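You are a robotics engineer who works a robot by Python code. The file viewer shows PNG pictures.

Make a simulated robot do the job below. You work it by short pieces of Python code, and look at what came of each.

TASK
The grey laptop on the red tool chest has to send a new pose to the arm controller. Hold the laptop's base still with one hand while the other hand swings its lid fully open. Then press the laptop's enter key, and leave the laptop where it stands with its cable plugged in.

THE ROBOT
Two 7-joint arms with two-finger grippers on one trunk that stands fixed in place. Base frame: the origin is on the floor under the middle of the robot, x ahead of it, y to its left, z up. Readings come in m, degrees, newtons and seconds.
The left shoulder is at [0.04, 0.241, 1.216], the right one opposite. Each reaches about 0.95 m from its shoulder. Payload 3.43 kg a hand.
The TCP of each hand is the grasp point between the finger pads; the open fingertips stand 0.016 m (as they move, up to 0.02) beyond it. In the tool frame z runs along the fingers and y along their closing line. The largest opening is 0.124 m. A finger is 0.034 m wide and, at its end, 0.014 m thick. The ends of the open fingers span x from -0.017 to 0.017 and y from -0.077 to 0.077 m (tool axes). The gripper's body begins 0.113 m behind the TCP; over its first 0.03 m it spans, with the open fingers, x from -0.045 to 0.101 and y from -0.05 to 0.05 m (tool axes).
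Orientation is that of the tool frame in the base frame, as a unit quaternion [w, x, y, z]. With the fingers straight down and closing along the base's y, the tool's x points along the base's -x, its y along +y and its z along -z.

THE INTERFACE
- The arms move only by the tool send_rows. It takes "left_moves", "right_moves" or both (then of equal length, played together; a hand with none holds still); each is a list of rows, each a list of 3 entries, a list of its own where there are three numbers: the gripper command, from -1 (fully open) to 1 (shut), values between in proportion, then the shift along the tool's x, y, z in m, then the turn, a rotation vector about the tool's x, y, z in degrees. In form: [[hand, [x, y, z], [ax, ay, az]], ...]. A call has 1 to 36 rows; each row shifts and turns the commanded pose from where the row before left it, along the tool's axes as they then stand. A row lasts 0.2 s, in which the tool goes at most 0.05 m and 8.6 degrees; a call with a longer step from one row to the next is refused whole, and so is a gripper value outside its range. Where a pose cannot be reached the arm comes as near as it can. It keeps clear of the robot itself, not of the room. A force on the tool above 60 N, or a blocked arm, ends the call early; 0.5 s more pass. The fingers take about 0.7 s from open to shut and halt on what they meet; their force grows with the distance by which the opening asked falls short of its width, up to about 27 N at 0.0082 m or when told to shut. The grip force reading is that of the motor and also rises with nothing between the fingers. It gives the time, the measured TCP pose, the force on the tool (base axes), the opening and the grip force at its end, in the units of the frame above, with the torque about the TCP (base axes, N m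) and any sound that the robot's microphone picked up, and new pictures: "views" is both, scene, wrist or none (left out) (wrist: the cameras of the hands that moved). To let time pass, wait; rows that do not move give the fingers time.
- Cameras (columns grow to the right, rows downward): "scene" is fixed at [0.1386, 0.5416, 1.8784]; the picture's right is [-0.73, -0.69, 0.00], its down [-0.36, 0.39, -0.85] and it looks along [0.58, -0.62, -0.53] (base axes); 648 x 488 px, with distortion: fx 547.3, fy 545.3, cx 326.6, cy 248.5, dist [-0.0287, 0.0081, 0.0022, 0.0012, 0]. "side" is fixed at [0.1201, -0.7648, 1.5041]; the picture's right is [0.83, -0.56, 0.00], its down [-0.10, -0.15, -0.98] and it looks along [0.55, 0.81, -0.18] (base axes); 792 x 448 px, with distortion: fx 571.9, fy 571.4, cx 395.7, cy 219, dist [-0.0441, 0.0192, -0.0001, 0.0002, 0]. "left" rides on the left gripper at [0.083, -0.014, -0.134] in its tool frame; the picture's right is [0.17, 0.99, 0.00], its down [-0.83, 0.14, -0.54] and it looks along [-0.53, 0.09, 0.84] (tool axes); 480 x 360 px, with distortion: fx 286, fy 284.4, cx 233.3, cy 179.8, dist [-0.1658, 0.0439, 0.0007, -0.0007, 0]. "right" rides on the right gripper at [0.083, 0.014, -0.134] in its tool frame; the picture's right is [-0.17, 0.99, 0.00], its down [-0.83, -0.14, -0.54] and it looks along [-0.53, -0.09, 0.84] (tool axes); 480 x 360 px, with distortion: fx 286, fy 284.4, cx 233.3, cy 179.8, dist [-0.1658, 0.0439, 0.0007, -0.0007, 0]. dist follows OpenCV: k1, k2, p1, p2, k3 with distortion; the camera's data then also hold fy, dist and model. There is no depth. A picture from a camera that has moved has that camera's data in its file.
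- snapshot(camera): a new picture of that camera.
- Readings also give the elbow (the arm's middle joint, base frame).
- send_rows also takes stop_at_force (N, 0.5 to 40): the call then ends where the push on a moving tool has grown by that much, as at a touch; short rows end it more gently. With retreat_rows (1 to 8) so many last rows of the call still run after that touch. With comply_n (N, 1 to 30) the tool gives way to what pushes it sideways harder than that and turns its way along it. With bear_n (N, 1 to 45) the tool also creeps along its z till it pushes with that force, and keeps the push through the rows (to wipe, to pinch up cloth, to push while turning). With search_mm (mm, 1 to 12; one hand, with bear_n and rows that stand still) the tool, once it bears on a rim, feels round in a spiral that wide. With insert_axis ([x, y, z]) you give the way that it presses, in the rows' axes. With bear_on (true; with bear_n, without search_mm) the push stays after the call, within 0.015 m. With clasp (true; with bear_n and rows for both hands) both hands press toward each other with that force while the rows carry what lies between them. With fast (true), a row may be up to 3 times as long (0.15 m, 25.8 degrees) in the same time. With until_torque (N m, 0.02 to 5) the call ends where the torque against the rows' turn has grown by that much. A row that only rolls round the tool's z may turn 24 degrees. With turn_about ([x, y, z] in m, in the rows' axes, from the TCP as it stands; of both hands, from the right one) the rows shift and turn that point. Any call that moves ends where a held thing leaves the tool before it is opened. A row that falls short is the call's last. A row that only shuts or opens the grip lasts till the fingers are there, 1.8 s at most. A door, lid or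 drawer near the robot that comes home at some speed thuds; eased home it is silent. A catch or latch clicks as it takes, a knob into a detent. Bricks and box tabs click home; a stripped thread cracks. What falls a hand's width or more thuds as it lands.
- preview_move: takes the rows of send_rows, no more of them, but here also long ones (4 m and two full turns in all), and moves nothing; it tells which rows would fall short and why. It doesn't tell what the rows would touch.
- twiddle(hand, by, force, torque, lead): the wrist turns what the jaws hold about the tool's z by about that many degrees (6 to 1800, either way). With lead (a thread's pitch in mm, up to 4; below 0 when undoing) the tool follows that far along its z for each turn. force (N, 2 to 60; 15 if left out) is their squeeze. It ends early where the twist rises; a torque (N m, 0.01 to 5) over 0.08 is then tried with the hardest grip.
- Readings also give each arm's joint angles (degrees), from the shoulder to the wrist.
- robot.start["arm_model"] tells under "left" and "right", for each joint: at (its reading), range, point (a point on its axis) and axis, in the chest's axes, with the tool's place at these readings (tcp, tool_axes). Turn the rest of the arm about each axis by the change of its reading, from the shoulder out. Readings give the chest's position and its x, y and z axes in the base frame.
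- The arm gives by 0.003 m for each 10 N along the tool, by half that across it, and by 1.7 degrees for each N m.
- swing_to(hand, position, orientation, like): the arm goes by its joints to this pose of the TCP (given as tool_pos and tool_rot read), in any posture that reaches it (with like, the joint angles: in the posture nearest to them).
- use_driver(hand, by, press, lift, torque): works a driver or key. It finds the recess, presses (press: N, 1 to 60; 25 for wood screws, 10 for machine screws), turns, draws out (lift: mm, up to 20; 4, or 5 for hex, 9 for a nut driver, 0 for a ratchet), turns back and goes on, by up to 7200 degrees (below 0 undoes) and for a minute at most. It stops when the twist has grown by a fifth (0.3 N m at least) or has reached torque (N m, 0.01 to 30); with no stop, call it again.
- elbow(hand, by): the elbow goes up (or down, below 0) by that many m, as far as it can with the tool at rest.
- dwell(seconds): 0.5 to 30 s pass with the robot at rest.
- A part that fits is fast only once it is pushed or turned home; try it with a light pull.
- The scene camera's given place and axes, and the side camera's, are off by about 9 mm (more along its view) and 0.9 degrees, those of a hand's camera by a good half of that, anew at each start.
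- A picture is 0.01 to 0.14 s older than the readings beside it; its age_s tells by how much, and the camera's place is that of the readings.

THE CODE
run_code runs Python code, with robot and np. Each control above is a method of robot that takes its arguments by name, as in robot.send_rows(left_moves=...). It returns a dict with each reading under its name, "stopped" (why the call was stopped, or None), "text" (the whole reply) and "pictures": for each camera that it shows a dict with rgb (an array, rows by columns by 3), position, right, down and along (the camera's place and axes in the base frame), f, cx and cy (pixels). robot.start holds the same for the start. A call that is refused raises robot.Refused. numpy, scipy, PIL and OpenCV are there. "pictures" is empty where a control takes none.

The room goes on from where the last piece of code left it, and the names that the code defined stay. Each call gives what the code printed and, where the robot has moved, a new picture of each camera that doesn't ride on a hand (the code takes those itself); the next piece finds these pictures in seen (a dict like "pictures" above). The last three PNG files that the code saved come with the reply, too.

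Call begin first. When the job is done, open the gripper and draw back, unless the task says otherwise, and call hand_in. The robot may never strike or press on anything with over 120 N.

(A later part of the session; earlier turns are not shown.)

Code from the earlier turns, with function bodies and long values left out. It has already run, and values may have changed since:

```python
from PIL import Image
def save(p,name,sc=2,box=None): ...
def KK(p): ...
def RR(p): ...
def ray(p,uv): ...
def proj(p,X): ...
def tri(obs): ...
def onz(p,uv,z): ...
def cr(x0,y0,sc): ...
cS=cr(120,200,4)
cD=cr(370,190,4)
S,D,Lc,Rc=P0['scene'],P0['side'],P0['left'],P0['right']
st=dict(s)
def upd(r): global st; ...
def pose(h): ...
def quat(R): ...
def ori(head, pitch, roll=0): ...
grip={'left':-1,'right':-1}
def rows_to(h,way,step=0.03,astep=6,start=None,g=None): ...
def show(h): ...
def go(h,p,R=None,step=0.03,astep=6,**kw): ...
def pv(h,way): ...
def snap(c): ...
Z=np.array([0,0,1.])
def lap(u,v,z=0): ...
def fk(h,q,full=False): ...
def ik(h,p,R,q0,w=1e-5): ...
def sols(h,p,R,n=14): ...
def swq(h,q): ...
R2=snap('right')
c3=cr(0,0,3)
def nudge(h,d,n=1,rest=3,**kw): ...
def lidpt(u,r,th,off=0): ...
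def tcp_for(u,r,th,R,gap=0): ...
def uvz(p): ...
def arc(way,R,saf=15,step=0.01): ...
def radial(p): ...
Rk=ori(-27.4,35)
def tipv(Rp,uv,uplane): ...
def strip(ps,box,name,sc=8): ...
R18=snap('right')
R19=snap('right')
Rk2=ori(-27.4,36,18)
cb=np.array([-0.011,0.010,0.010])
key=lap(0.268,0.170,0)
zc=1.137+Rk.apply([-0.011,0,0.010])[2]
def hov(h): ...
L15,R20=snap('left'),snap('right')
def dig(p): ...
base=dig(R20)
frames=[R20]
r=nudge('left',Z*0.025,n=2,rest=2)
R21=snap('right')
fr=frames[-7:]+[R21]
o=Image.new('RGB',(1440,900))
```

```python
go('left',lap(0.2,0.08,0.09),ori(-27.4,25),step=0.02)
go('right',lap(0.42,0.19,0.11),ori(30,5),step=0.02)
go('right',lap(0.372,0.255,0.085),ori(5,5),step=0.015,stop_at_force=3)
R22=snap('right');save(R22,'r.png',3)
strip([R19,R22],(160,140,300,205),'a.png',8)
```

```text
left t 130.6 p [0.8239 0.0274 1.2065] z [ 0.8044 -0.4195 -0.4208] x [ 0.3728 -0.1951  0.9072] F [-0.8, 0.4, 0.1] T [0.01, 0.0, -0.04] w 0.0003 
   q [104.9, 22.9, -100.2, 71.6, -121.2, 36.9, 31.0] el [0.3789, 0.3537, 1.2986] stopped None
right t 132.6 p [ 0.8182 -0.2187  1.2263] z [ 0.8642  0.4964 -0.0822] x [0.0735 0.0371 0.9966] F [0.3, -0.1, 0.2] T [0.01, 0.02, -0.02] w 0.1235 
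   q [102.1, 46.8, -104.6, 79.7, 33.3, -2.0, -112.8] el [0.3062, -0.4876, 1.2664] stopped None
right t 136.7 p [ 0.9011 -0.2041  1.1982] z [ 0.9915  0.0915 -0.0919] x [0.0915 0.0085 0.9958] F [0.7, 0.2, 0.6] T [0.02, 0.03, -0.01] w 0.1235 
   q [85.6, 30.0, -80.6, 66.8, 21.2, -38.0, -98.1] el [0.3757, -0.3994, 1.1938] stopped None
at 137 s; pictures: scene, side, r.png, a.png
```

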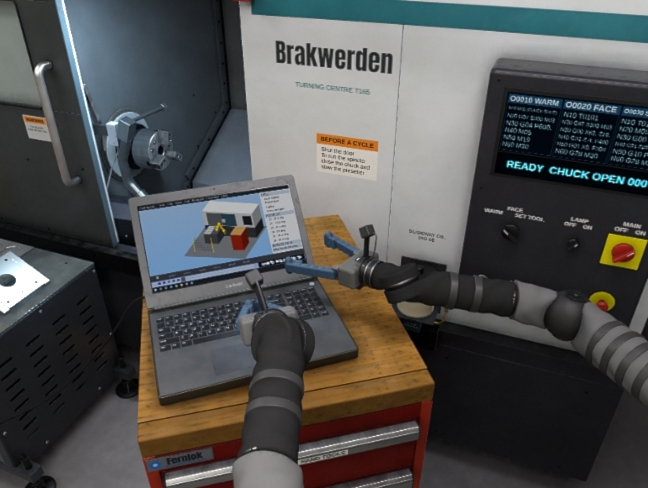

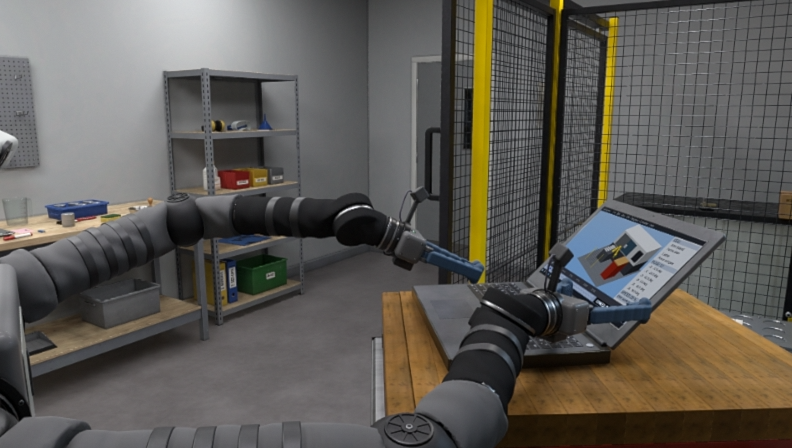

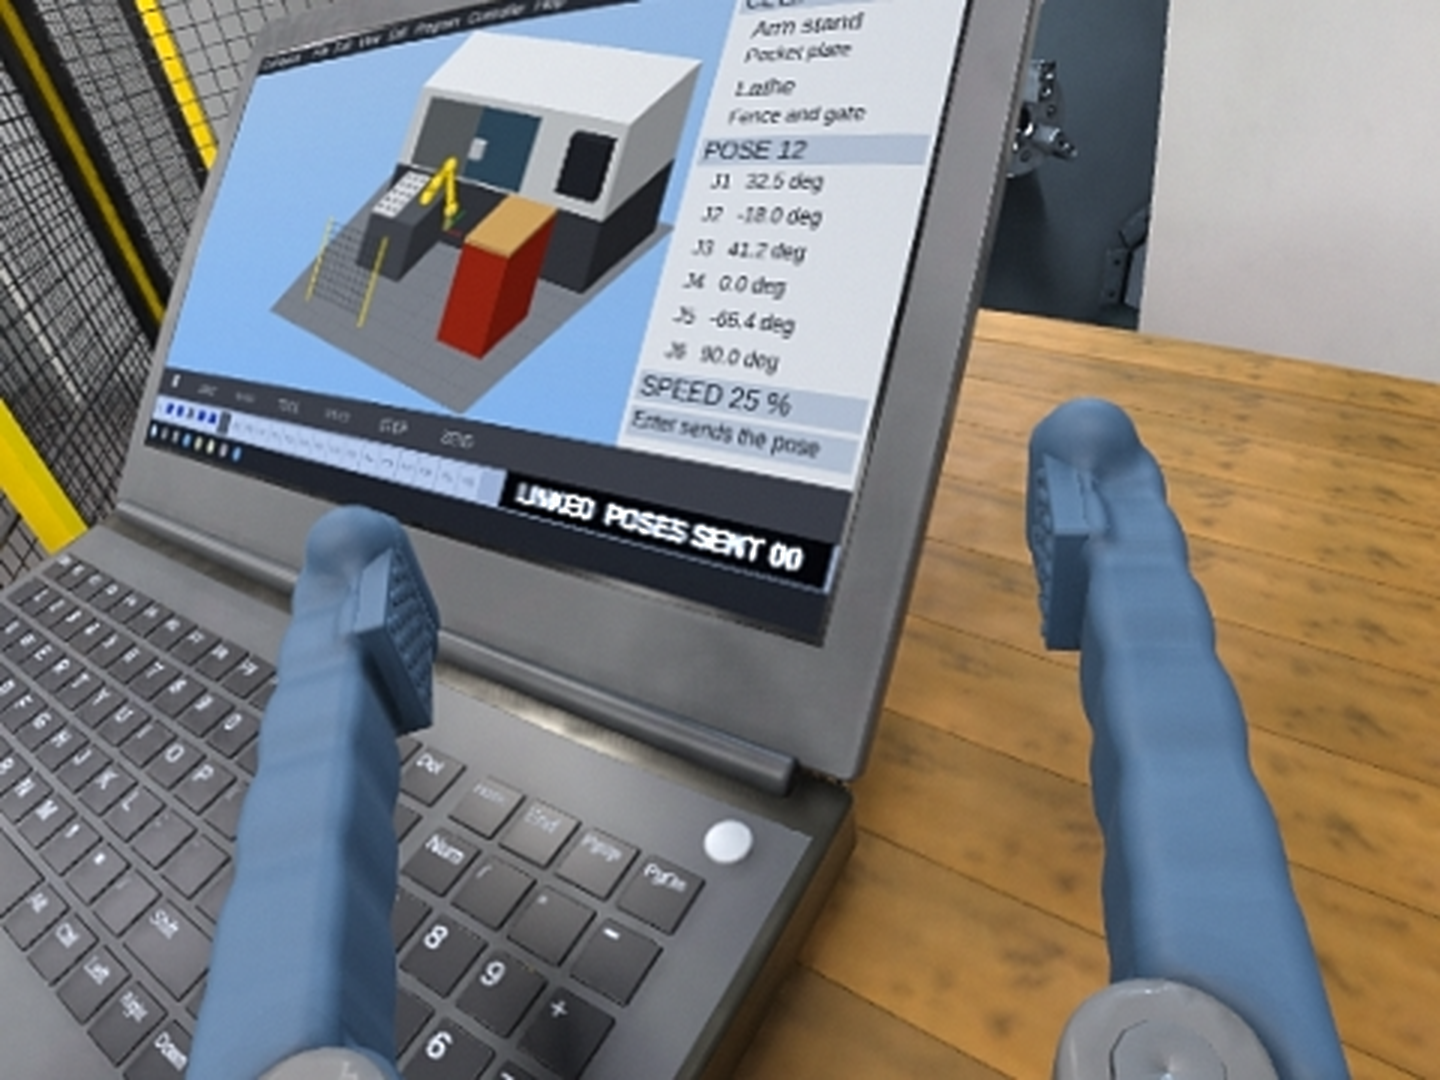

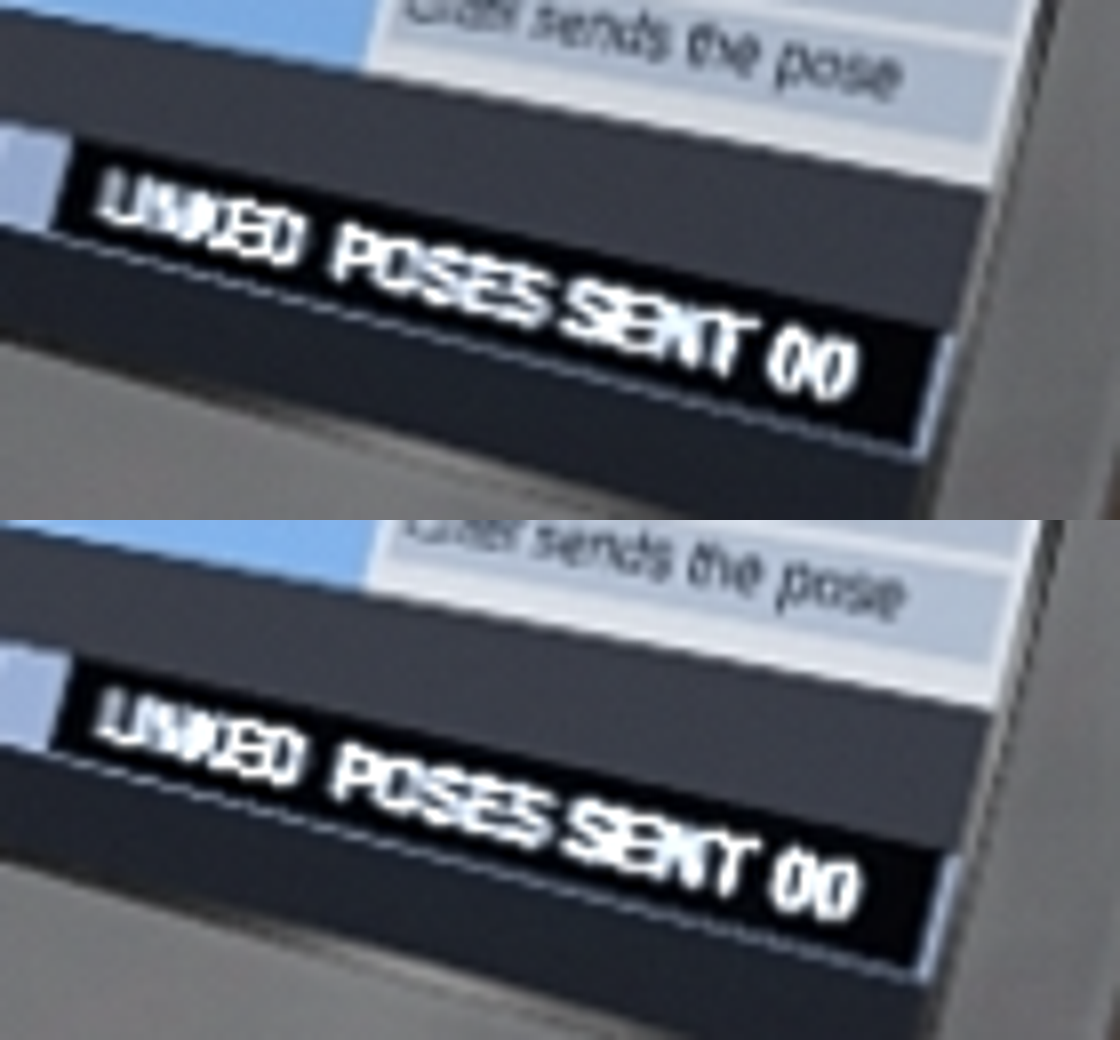

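```python
go('right',lap(0.46,0.12,0.17),ori(5,5),step=0.02)
go('left',lap(0.10,-0.05,0.2),ori(-27.4,15),step=0.025)
D2,S2=snap('side'),snap('scene')
save(D2,'a.png',4,(400,170,740,400));save(S2,'b.png',4,(90,160,380,420))
```

```text
right t 139.2 p [ 0.74   -0.2206  1.2849] z [ 0.9921  0.0872 -0.0905] x [0.09   0.0096 0.9959] F [-0.7, 0.4, -0.4] T [0.0, 0.02, 0.01] w 0.1235 
   q [90.7, 49.6, -76.1, 107.3, 38.7, -65.7, -92.4] el [0.3008, -0.5009, 1.2254] stopped None
left t 141.3 p [0.7527 0.1769 1.3146] z [ 0.8592 -0.4384 -0.2639] x [ 0.2324 -0.1252  0.9645] F [-0.9, -0.7, -0.3] T [-0.01, 0.0, -0.03] w 0.0003 
   q [112.7, 48.0, -96.6, 92.2, -118.8, 35.4, 26.8] el [0.2894, 0.4948, 1.3177] stopped None
at 141 s; pictures: scene, side, a.png, b.png
```

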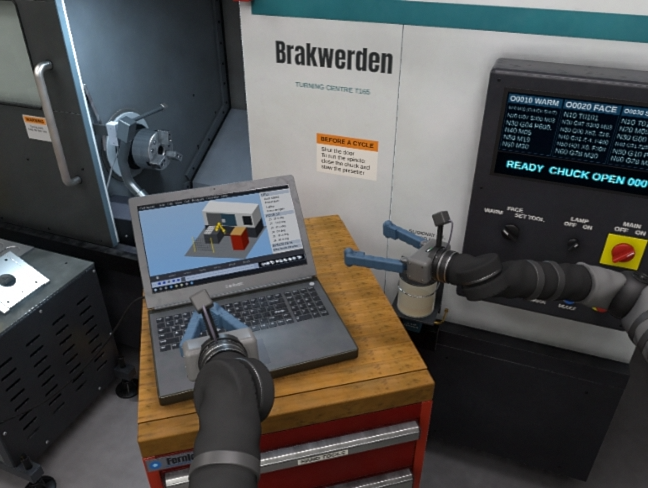

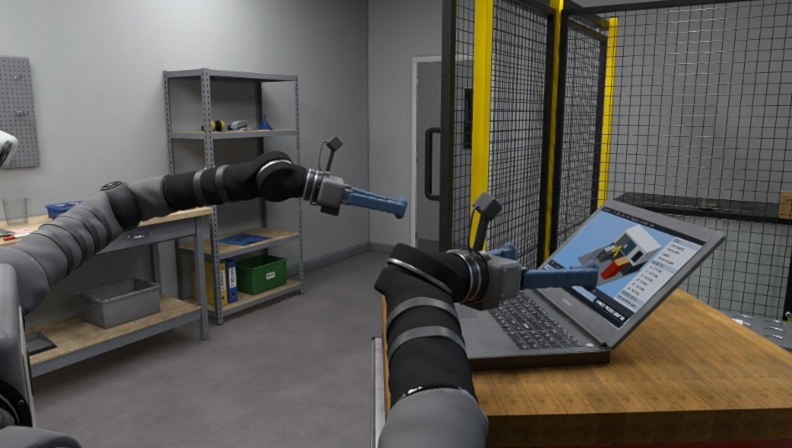

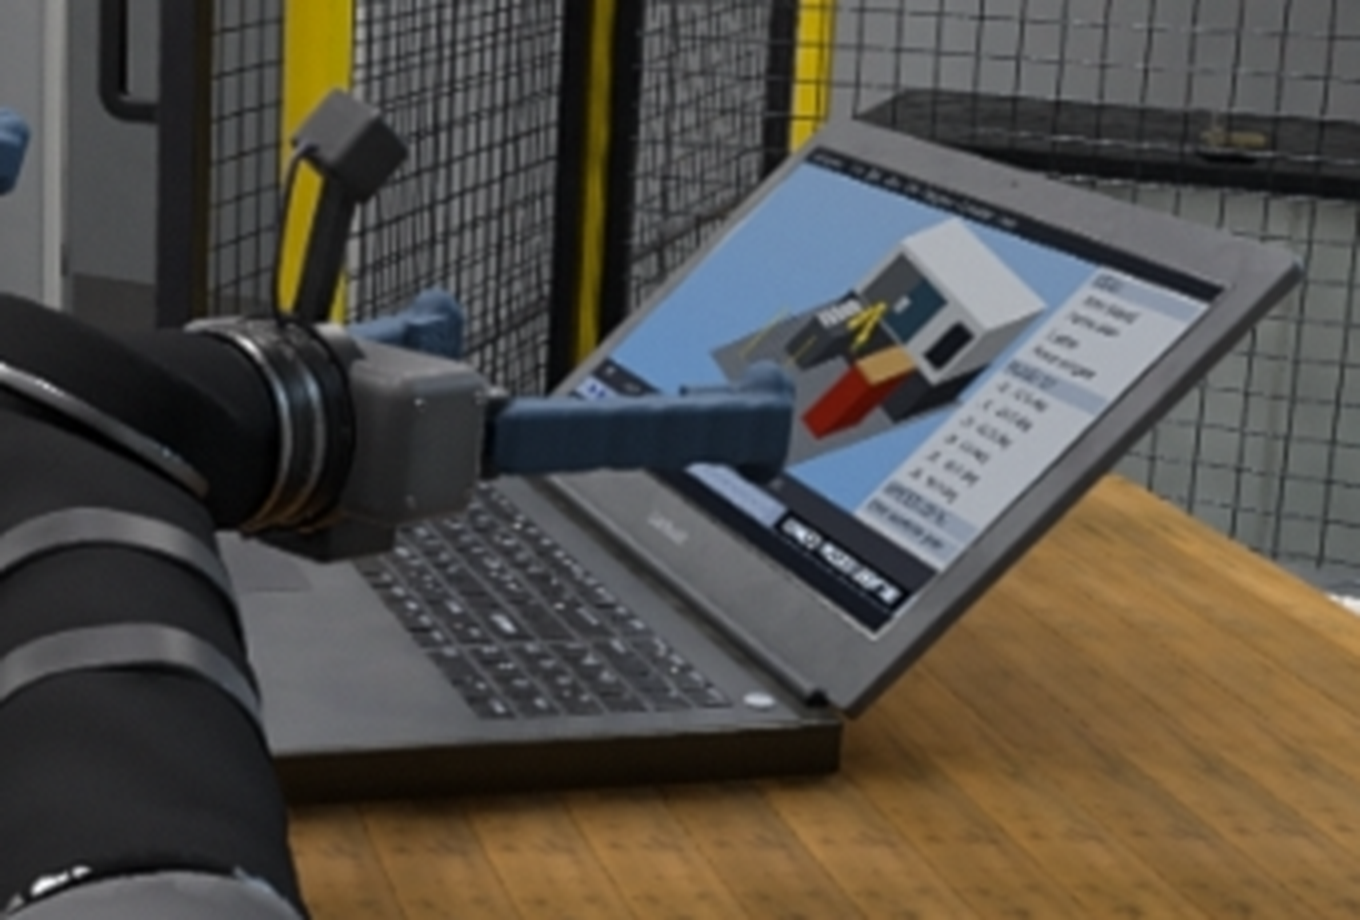

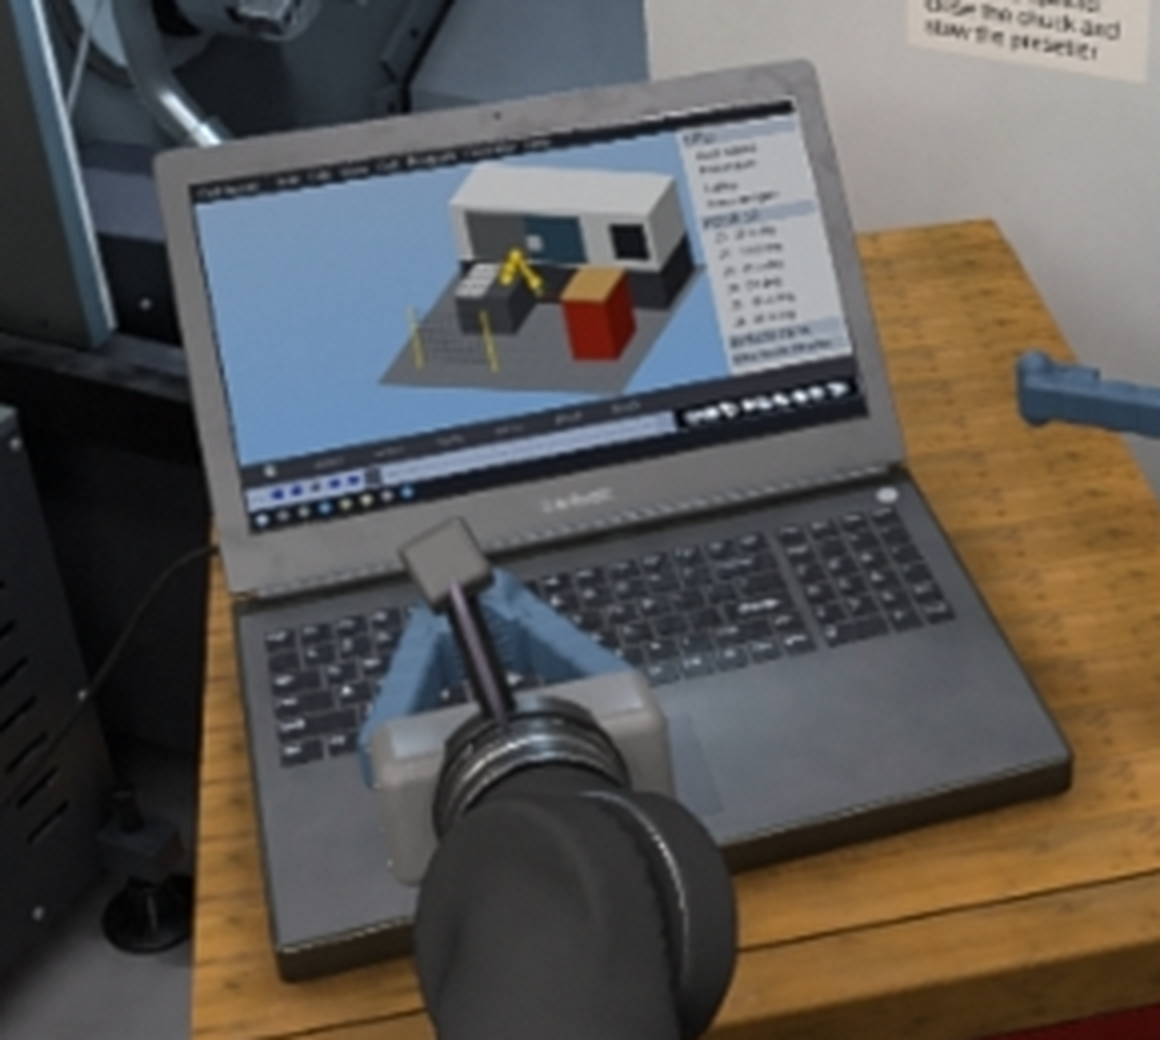

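```python
cA=cr(400,170,4);cB=cr(90,160,4)
top=tipv(D2,cA(1300,272),0.39);bot=tipv(D2,cA(853,716),0.39);d=top-bot
bf=tipv(D,cD(316,678),0.39);bb=tipv(D,cD(960,643),0.39);e=bb-bf
print(top,bot,180-np.degrees(np.arctan2(d[2],d[1]))+np.degrees(np.arctan2(e[2],e[1])))
a=uvz(tri([(D2,cA(1296,258)),(S2,cB(812,60))])[0]);b=uvz(tri([(D2,cA(840,706)),(S2,cB(906,462))])[0]);print(a,b,180-np.degrees(np.arctan2((a-b)[2],(a-b)[1])))
print('base corners now',cB(280,950),cB(1070,752),'start',cS(160,790),cS(948,592))
print('oil tank',tri([(S,(419,268)),(R2,c3(1307,565))]))
Ro=ori(12,5,90);print(Ro.as_matrix()[:,0])
pv('right',[([0.78,-0.38,1.29],ori(10,5,45)),([0.90,-0.43,1.24],Ro)])
```

```text
[0.39   0.4672 0.1911] [0.39   0.2845 0.0074] 134.73401649041477
[0.3962 0.458  0.1948] [0.3941 0.2731 0.0096] 134.94507742678326
base corners now (159.5, 397.0) (357.0, 347.5) start (159.5, 397.0) (356.5, 347.5)
oil tank (array([ 0.8917, -0.6784,  0.9229]), [0.0033, 0.0033])
[ 0.2079 -0.9781  0.    ]
every row is in reach
at 141 s; pictures: scene, side
```

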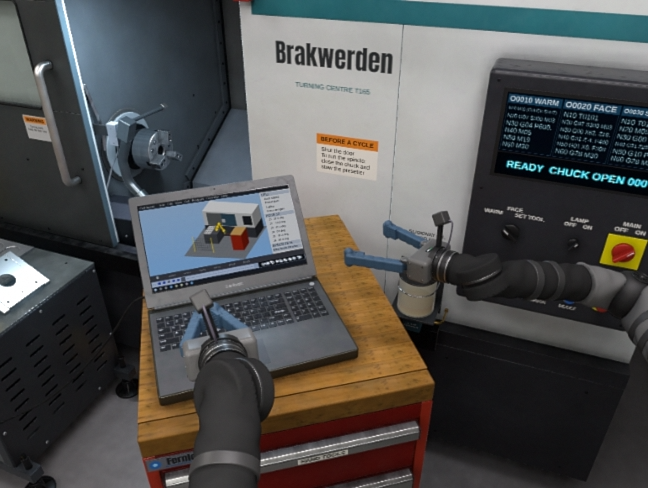

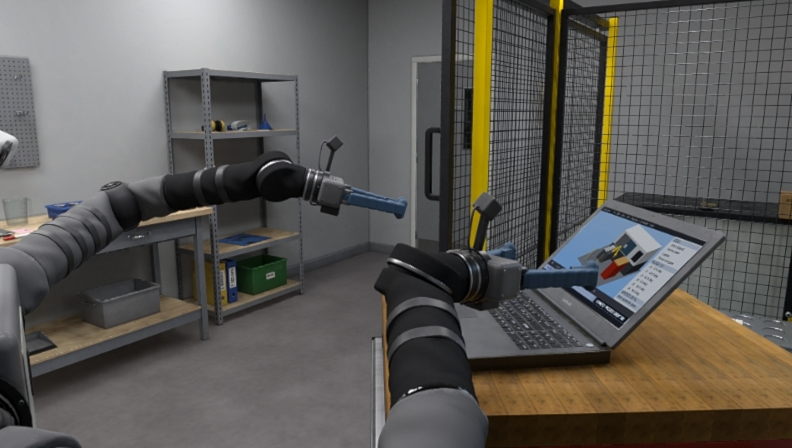

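```python
Ro=ori(10,3,90)
way=[([0.78,-0.38,1.29],ori(10,5,45)),([0.86,-0.46,1.24],Ro),([0.905,-0.47,1.17],Ro)]
rr=pv('right',way)
if 'every row is in reach' in rr['text']:
    for p,R in way:
        r=go('right',p,R,step=0.02)
        if r['stopped']: break
R23=snap('right');print(uvz(R23['position']))
im=Image.fromarray(R23['rgb']).rotate(-90,expand=True);im.resize((1080,1440),Image.LANCZOS).save('r.png')
```

```text
every row is in reach
right t 143.6 p [ 0.7789 -0.3812  1.2895] z [ 0.9824  0.1669 -0.0837] x [ 0.1768 -0.6882  0.7036] F [-0.2, -0.5, -0.3] T [-0.04, -0.02, -0.02] w 0.1235 
   q [85.4, 60.7, -68.4, 90.2, 54.6, -34.0, -86.6] el [0.2456, -0.5455, 1.2114] stopped None
right t 145.8 p [ 0.8607 -0.4594  1.2407] z [ 0.9831  0.1759 -0.0514] x [ 0.1763 -0.9843  0.0025] F [-0.2, 0.0, -0.2] T [0.03, -0.03, -0.07] w 0.1235 
   q [82.6, 51.5, -68.5, 60.1, 96.5, -17.0, -99.9] el [0.2884, -0.51, 1.1948] stopped None
right t 147.3 p [ 0.9044 -0.4694  1.1699] z [ 0.983   0.1761 -0.0516] x [ 0.1765 -0.9843  0.0044] F [-0.4, 0.6, 0.3] T [0.01, -0.02, 0.01] w 0.1235 
   q [73.0, 37.4, -45.3, 38.7, 116.3, -24.4, -138.7] el [0.3364, -0.4439, 1.1481] stopped None
[0.7542 0.3253 0.0485]
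at 147 s; pictures: scene, side, r.png
```

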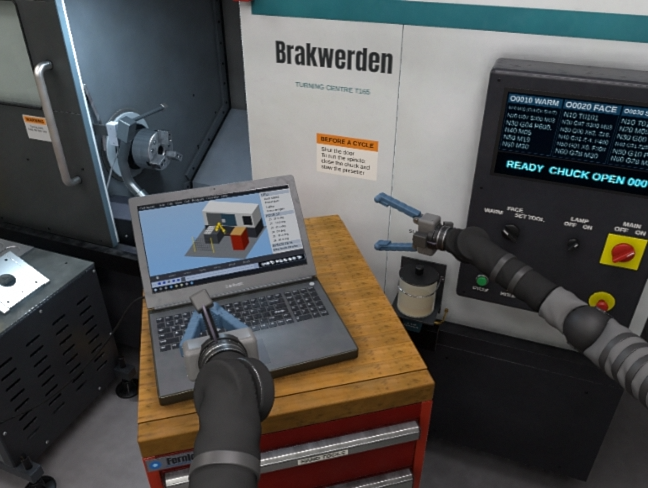

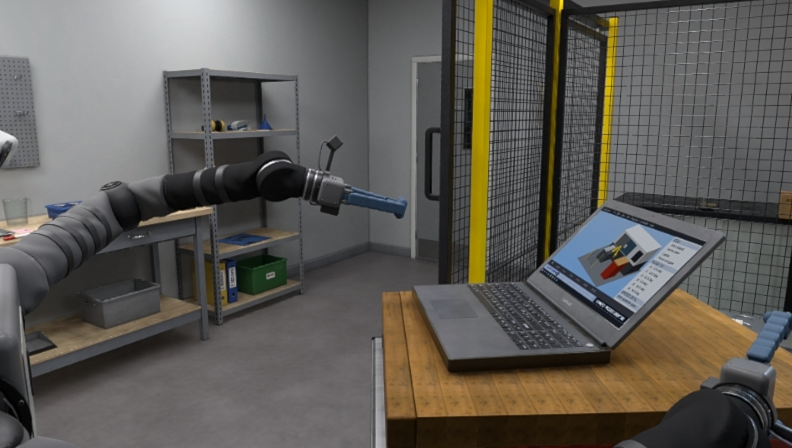

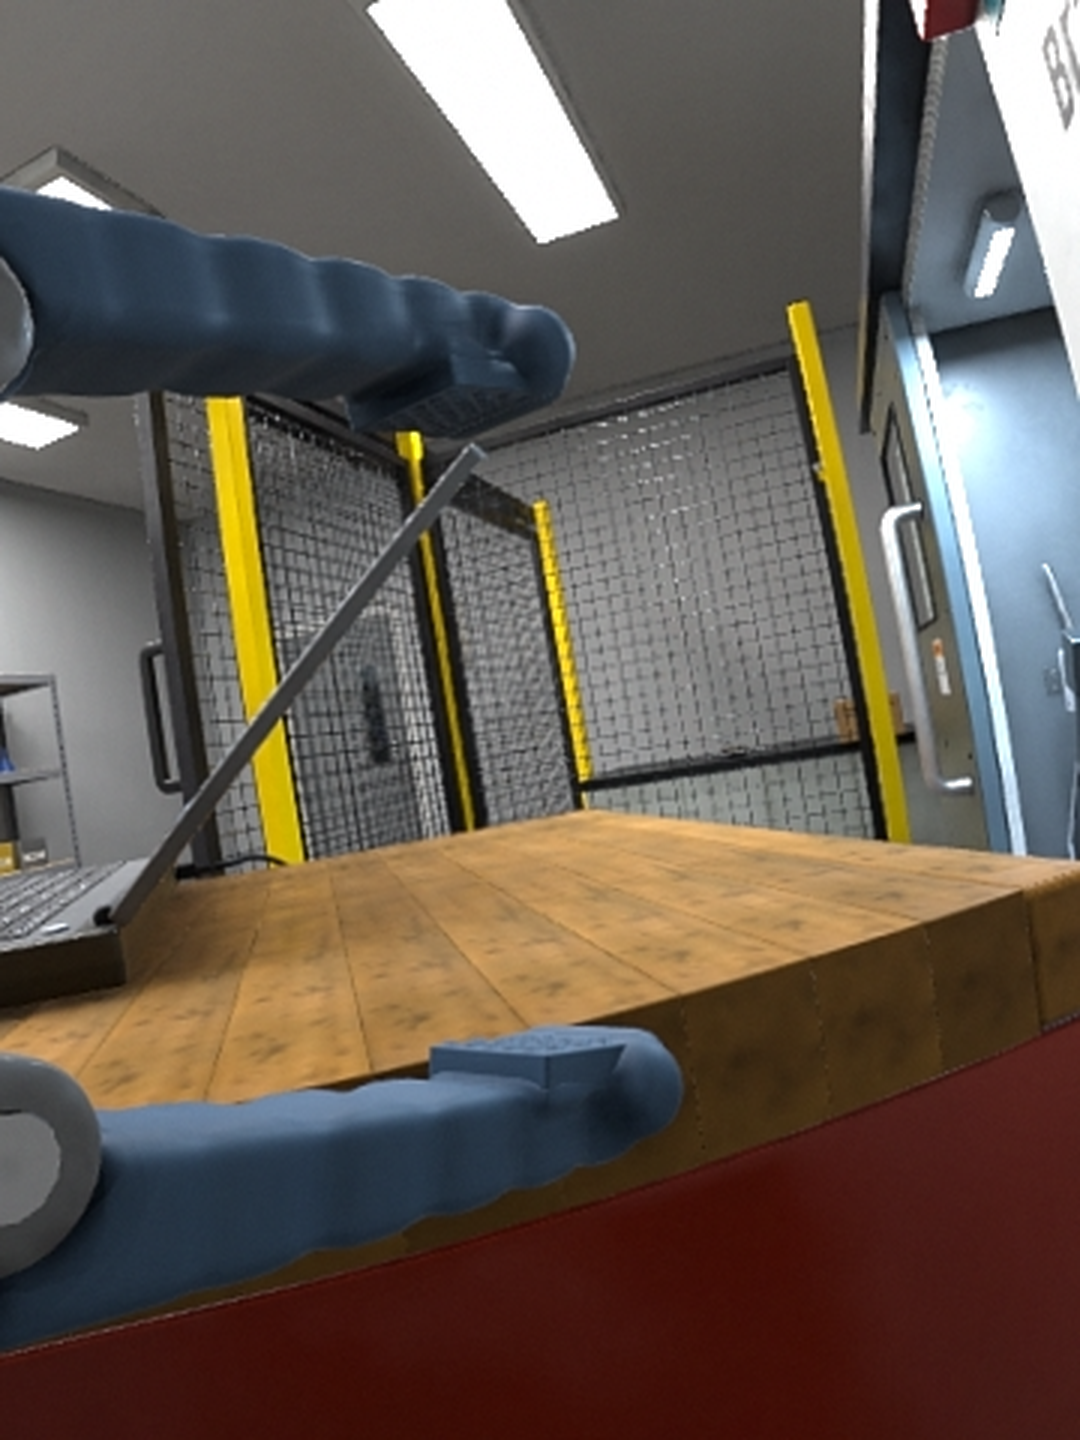

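```python
im.crop((10,255,130,345)).resize((1080,810),Image.LANCZOS).save('a.png')
go('right',[0.88,-0.47,1.26],Ro,step=0.02)
go('right',[0.78,-0.36,1.30],ori(10,5,45),step=0.02)
go('right',lap(0.44,0.15,0.15),ori(5,5),step=0.02)
go('right',lap(0.372,0.255,0.087),ori(5,5),step=0.015,stop_at_force=3)
R24=snap('right');strip([R24],(160,140,300,205),'b.png',8)
go('right',lap(0.46,0.12,0.17),ori(5,5),step=0.02)
go('right',[0.58,-0.27,1.37],ori(8,12),step=0.025)
go('left',[0.60,0.22,1.38],ori(-20,25),step=0.025)
grip['left']=-1
r=upd(robot.send_rows(left_moves=[[-1,[0,0,0],[0,0,0]]]));show('left');show('right')
```

```text
right t 148.8 p [ 0.8803 -0.4712  1.2595] z [ 0.9833  0.1722 -0.0592] x [ 0.1725 -0.985  -0.0001] F [-0.1, 0.2, 0.5] T [0.03, 0.01, 0.02] w 0.1235 
   q [83.1, 45.8, -61.0, 49.9, 104.8, -23.8, -111.4] el [0.3185, -0.4877, 1.1969] stopped None
right t 150.9 p [ 0.7804 -0.3591  1.3019] z [ 0.983   0.1652 -0.0798] x [ 0.1728 -0.6883  0.7045] F [-0.1, 0.2, -0.4] T [0.0, 0.01, -0.02] w 0.1235 
   q [88.8, 59.2, -71.5, 91.1, 52.3, -36.1, -81.5] el [0.2536, -0.5381, 1.2201] stopped None
right t 153.1 p [ 0.7747 -0.2157  1.2647] z [ 0.9919  0.0873 -0.092 ] x [0.0915 0.0097 0.9958] F [0.3, 0.3, 0.2] T [0.02, 0.0, -0.02] w 0.1235 
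   q [91.9, 46.5, -81.3, 100.3, 33.9, -59.8, -90.9] el [0.3102, -0.4876, 1.2289] stopped None
right t 159.2 p [ 0.9012 -0.2056  1.2033] z [ 0.9924  0.089  -0.0846] x [0.0847 0.0024 0.9964] F [0.3, -0.3, -0.9] T [-0.03, 0.0, 0.0] w 0.1235 
   q [87.1, 30.5, -83.2, 67.4, 20.7, -37.8, -95.1] el [0.3708, -0.4005, 1.2024] stopped None
right t 161.6 p [ 0.737  -0.2212  1.2826] z [ 0.9918  0.0902 -0.0904] x [0.0902 0.0069 0.9959] F [-0.6, 0.6, -0.8] T [0.03, -0.03, -0.02] w 0.1235 
   q [92.6, 50.2, -79.0, 107.8, 38.2, -65.2, -90.4] el [0.296, -0.5045, 1.2306] stopped None
right t 163.8 p [ 0.5793 -0.2708  1.3693] z [ 0.9692  0.1371 -0.2048] x [0.2022 0.0326 0.9788] F [-0.3, 0.3, -0.7] T [-0.03, -0.04, 0.03] w 0.1235 
   q [109.8, 67.6, -73.5, 126.7, 75.7, -78.1, -99.2] el [0.1954, -0.5661, 1.28] stopped None
left t 165.7 p [0.6024 0.2197 1.3791] z [ 0.8511 -0.3144 -0.4206] x [ 0.3948 -0.1449  0.9073] F [-0.4, -0.2, 0.9] T [0.01, -0.02, -0.04] w 0.0003 
   q [133.6, 59.1, -98.2, 111.4, -115.5, 65.5, 24.4] el [0.1998, 0.5406, 1.3623] stopped None
left t 167.1 p [0.6022 0.2202 1.3791] z [ 0.8508 -0.3115 -0.4231] x [ 0.3976 -0.1447  0.9061] F [0.5, -0.3, 0.0] T [0.02, -0.05, 0.0] w 0.1239 
   q [133.6, 59.1, -98.2, 111.4, -115.5, 65.6, 24.3] el [0.198, 0.5403, 1.3607] stopped None
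right t 167.1 p [ 0.5794 -0.271   1.3693] z [ 0.9689  0.1369 -0.206 ] x [0.2034 0.0327 0.9785] F [-0.5, -0.1, 0.5] T [-0.02, 0.0, -0.05] w 0.1235 
   q [109.8, 67.6, -73.4, 126.6, 75.7, -78.1, -99.2] el [0.1947, -0.5648, 1.2785] stopped None
at 167 s; pictures: scene, side, a.png, b.png
```

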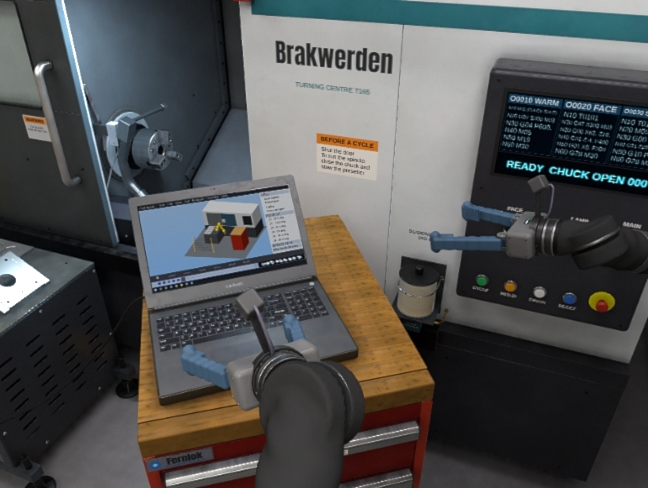

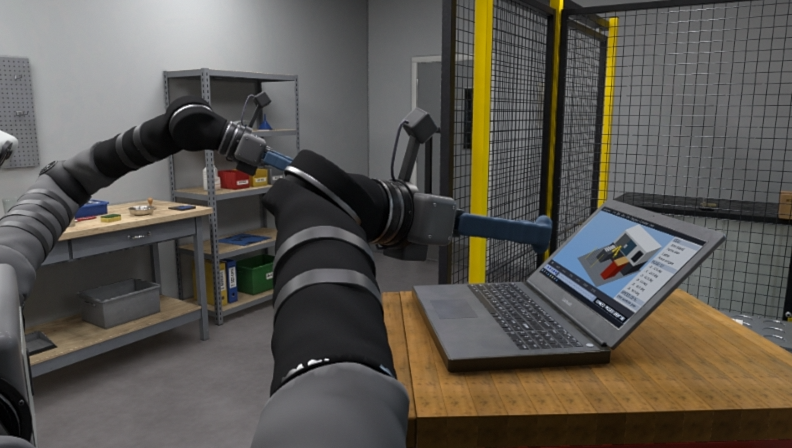

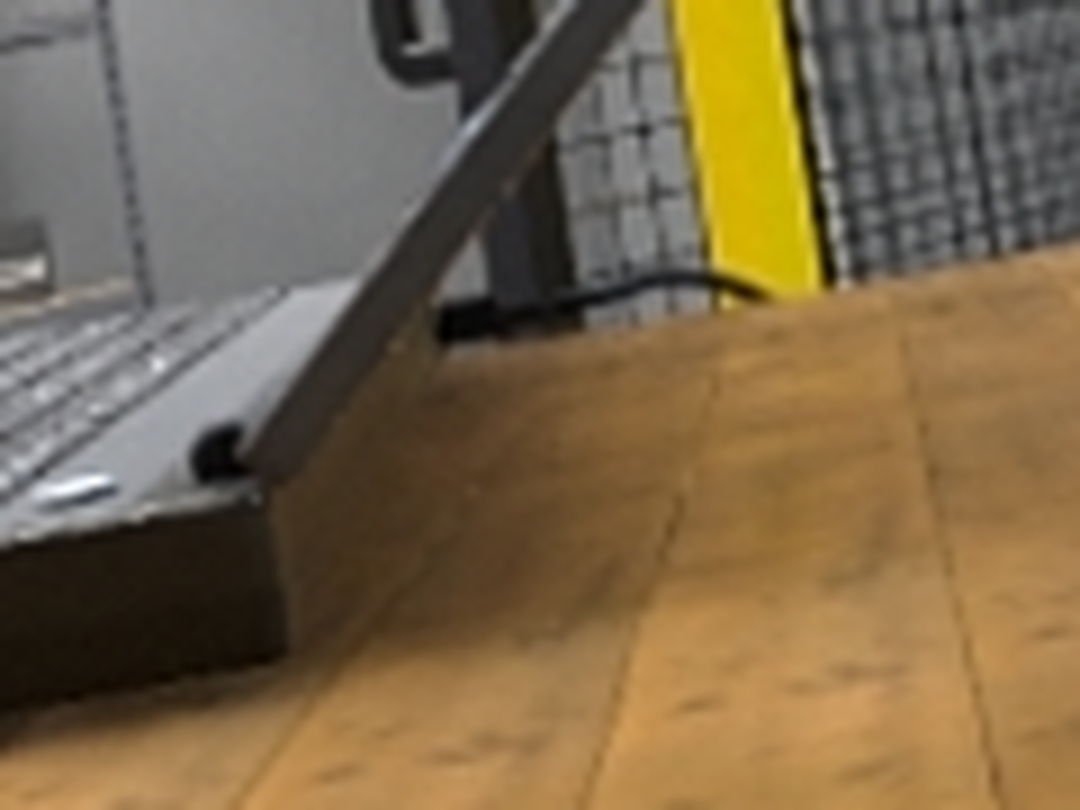

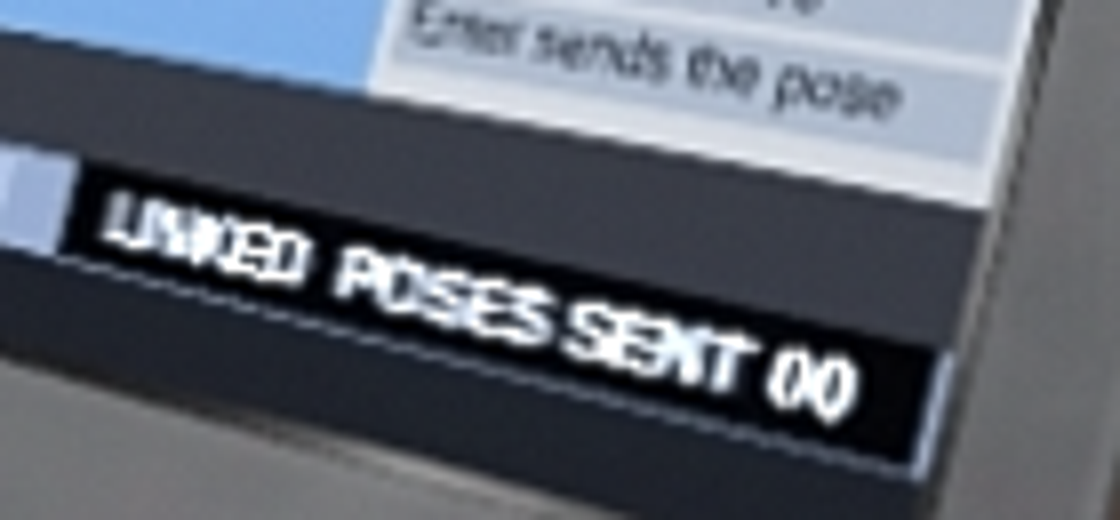

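Request:
hand_in()

```text
Handed in.
```

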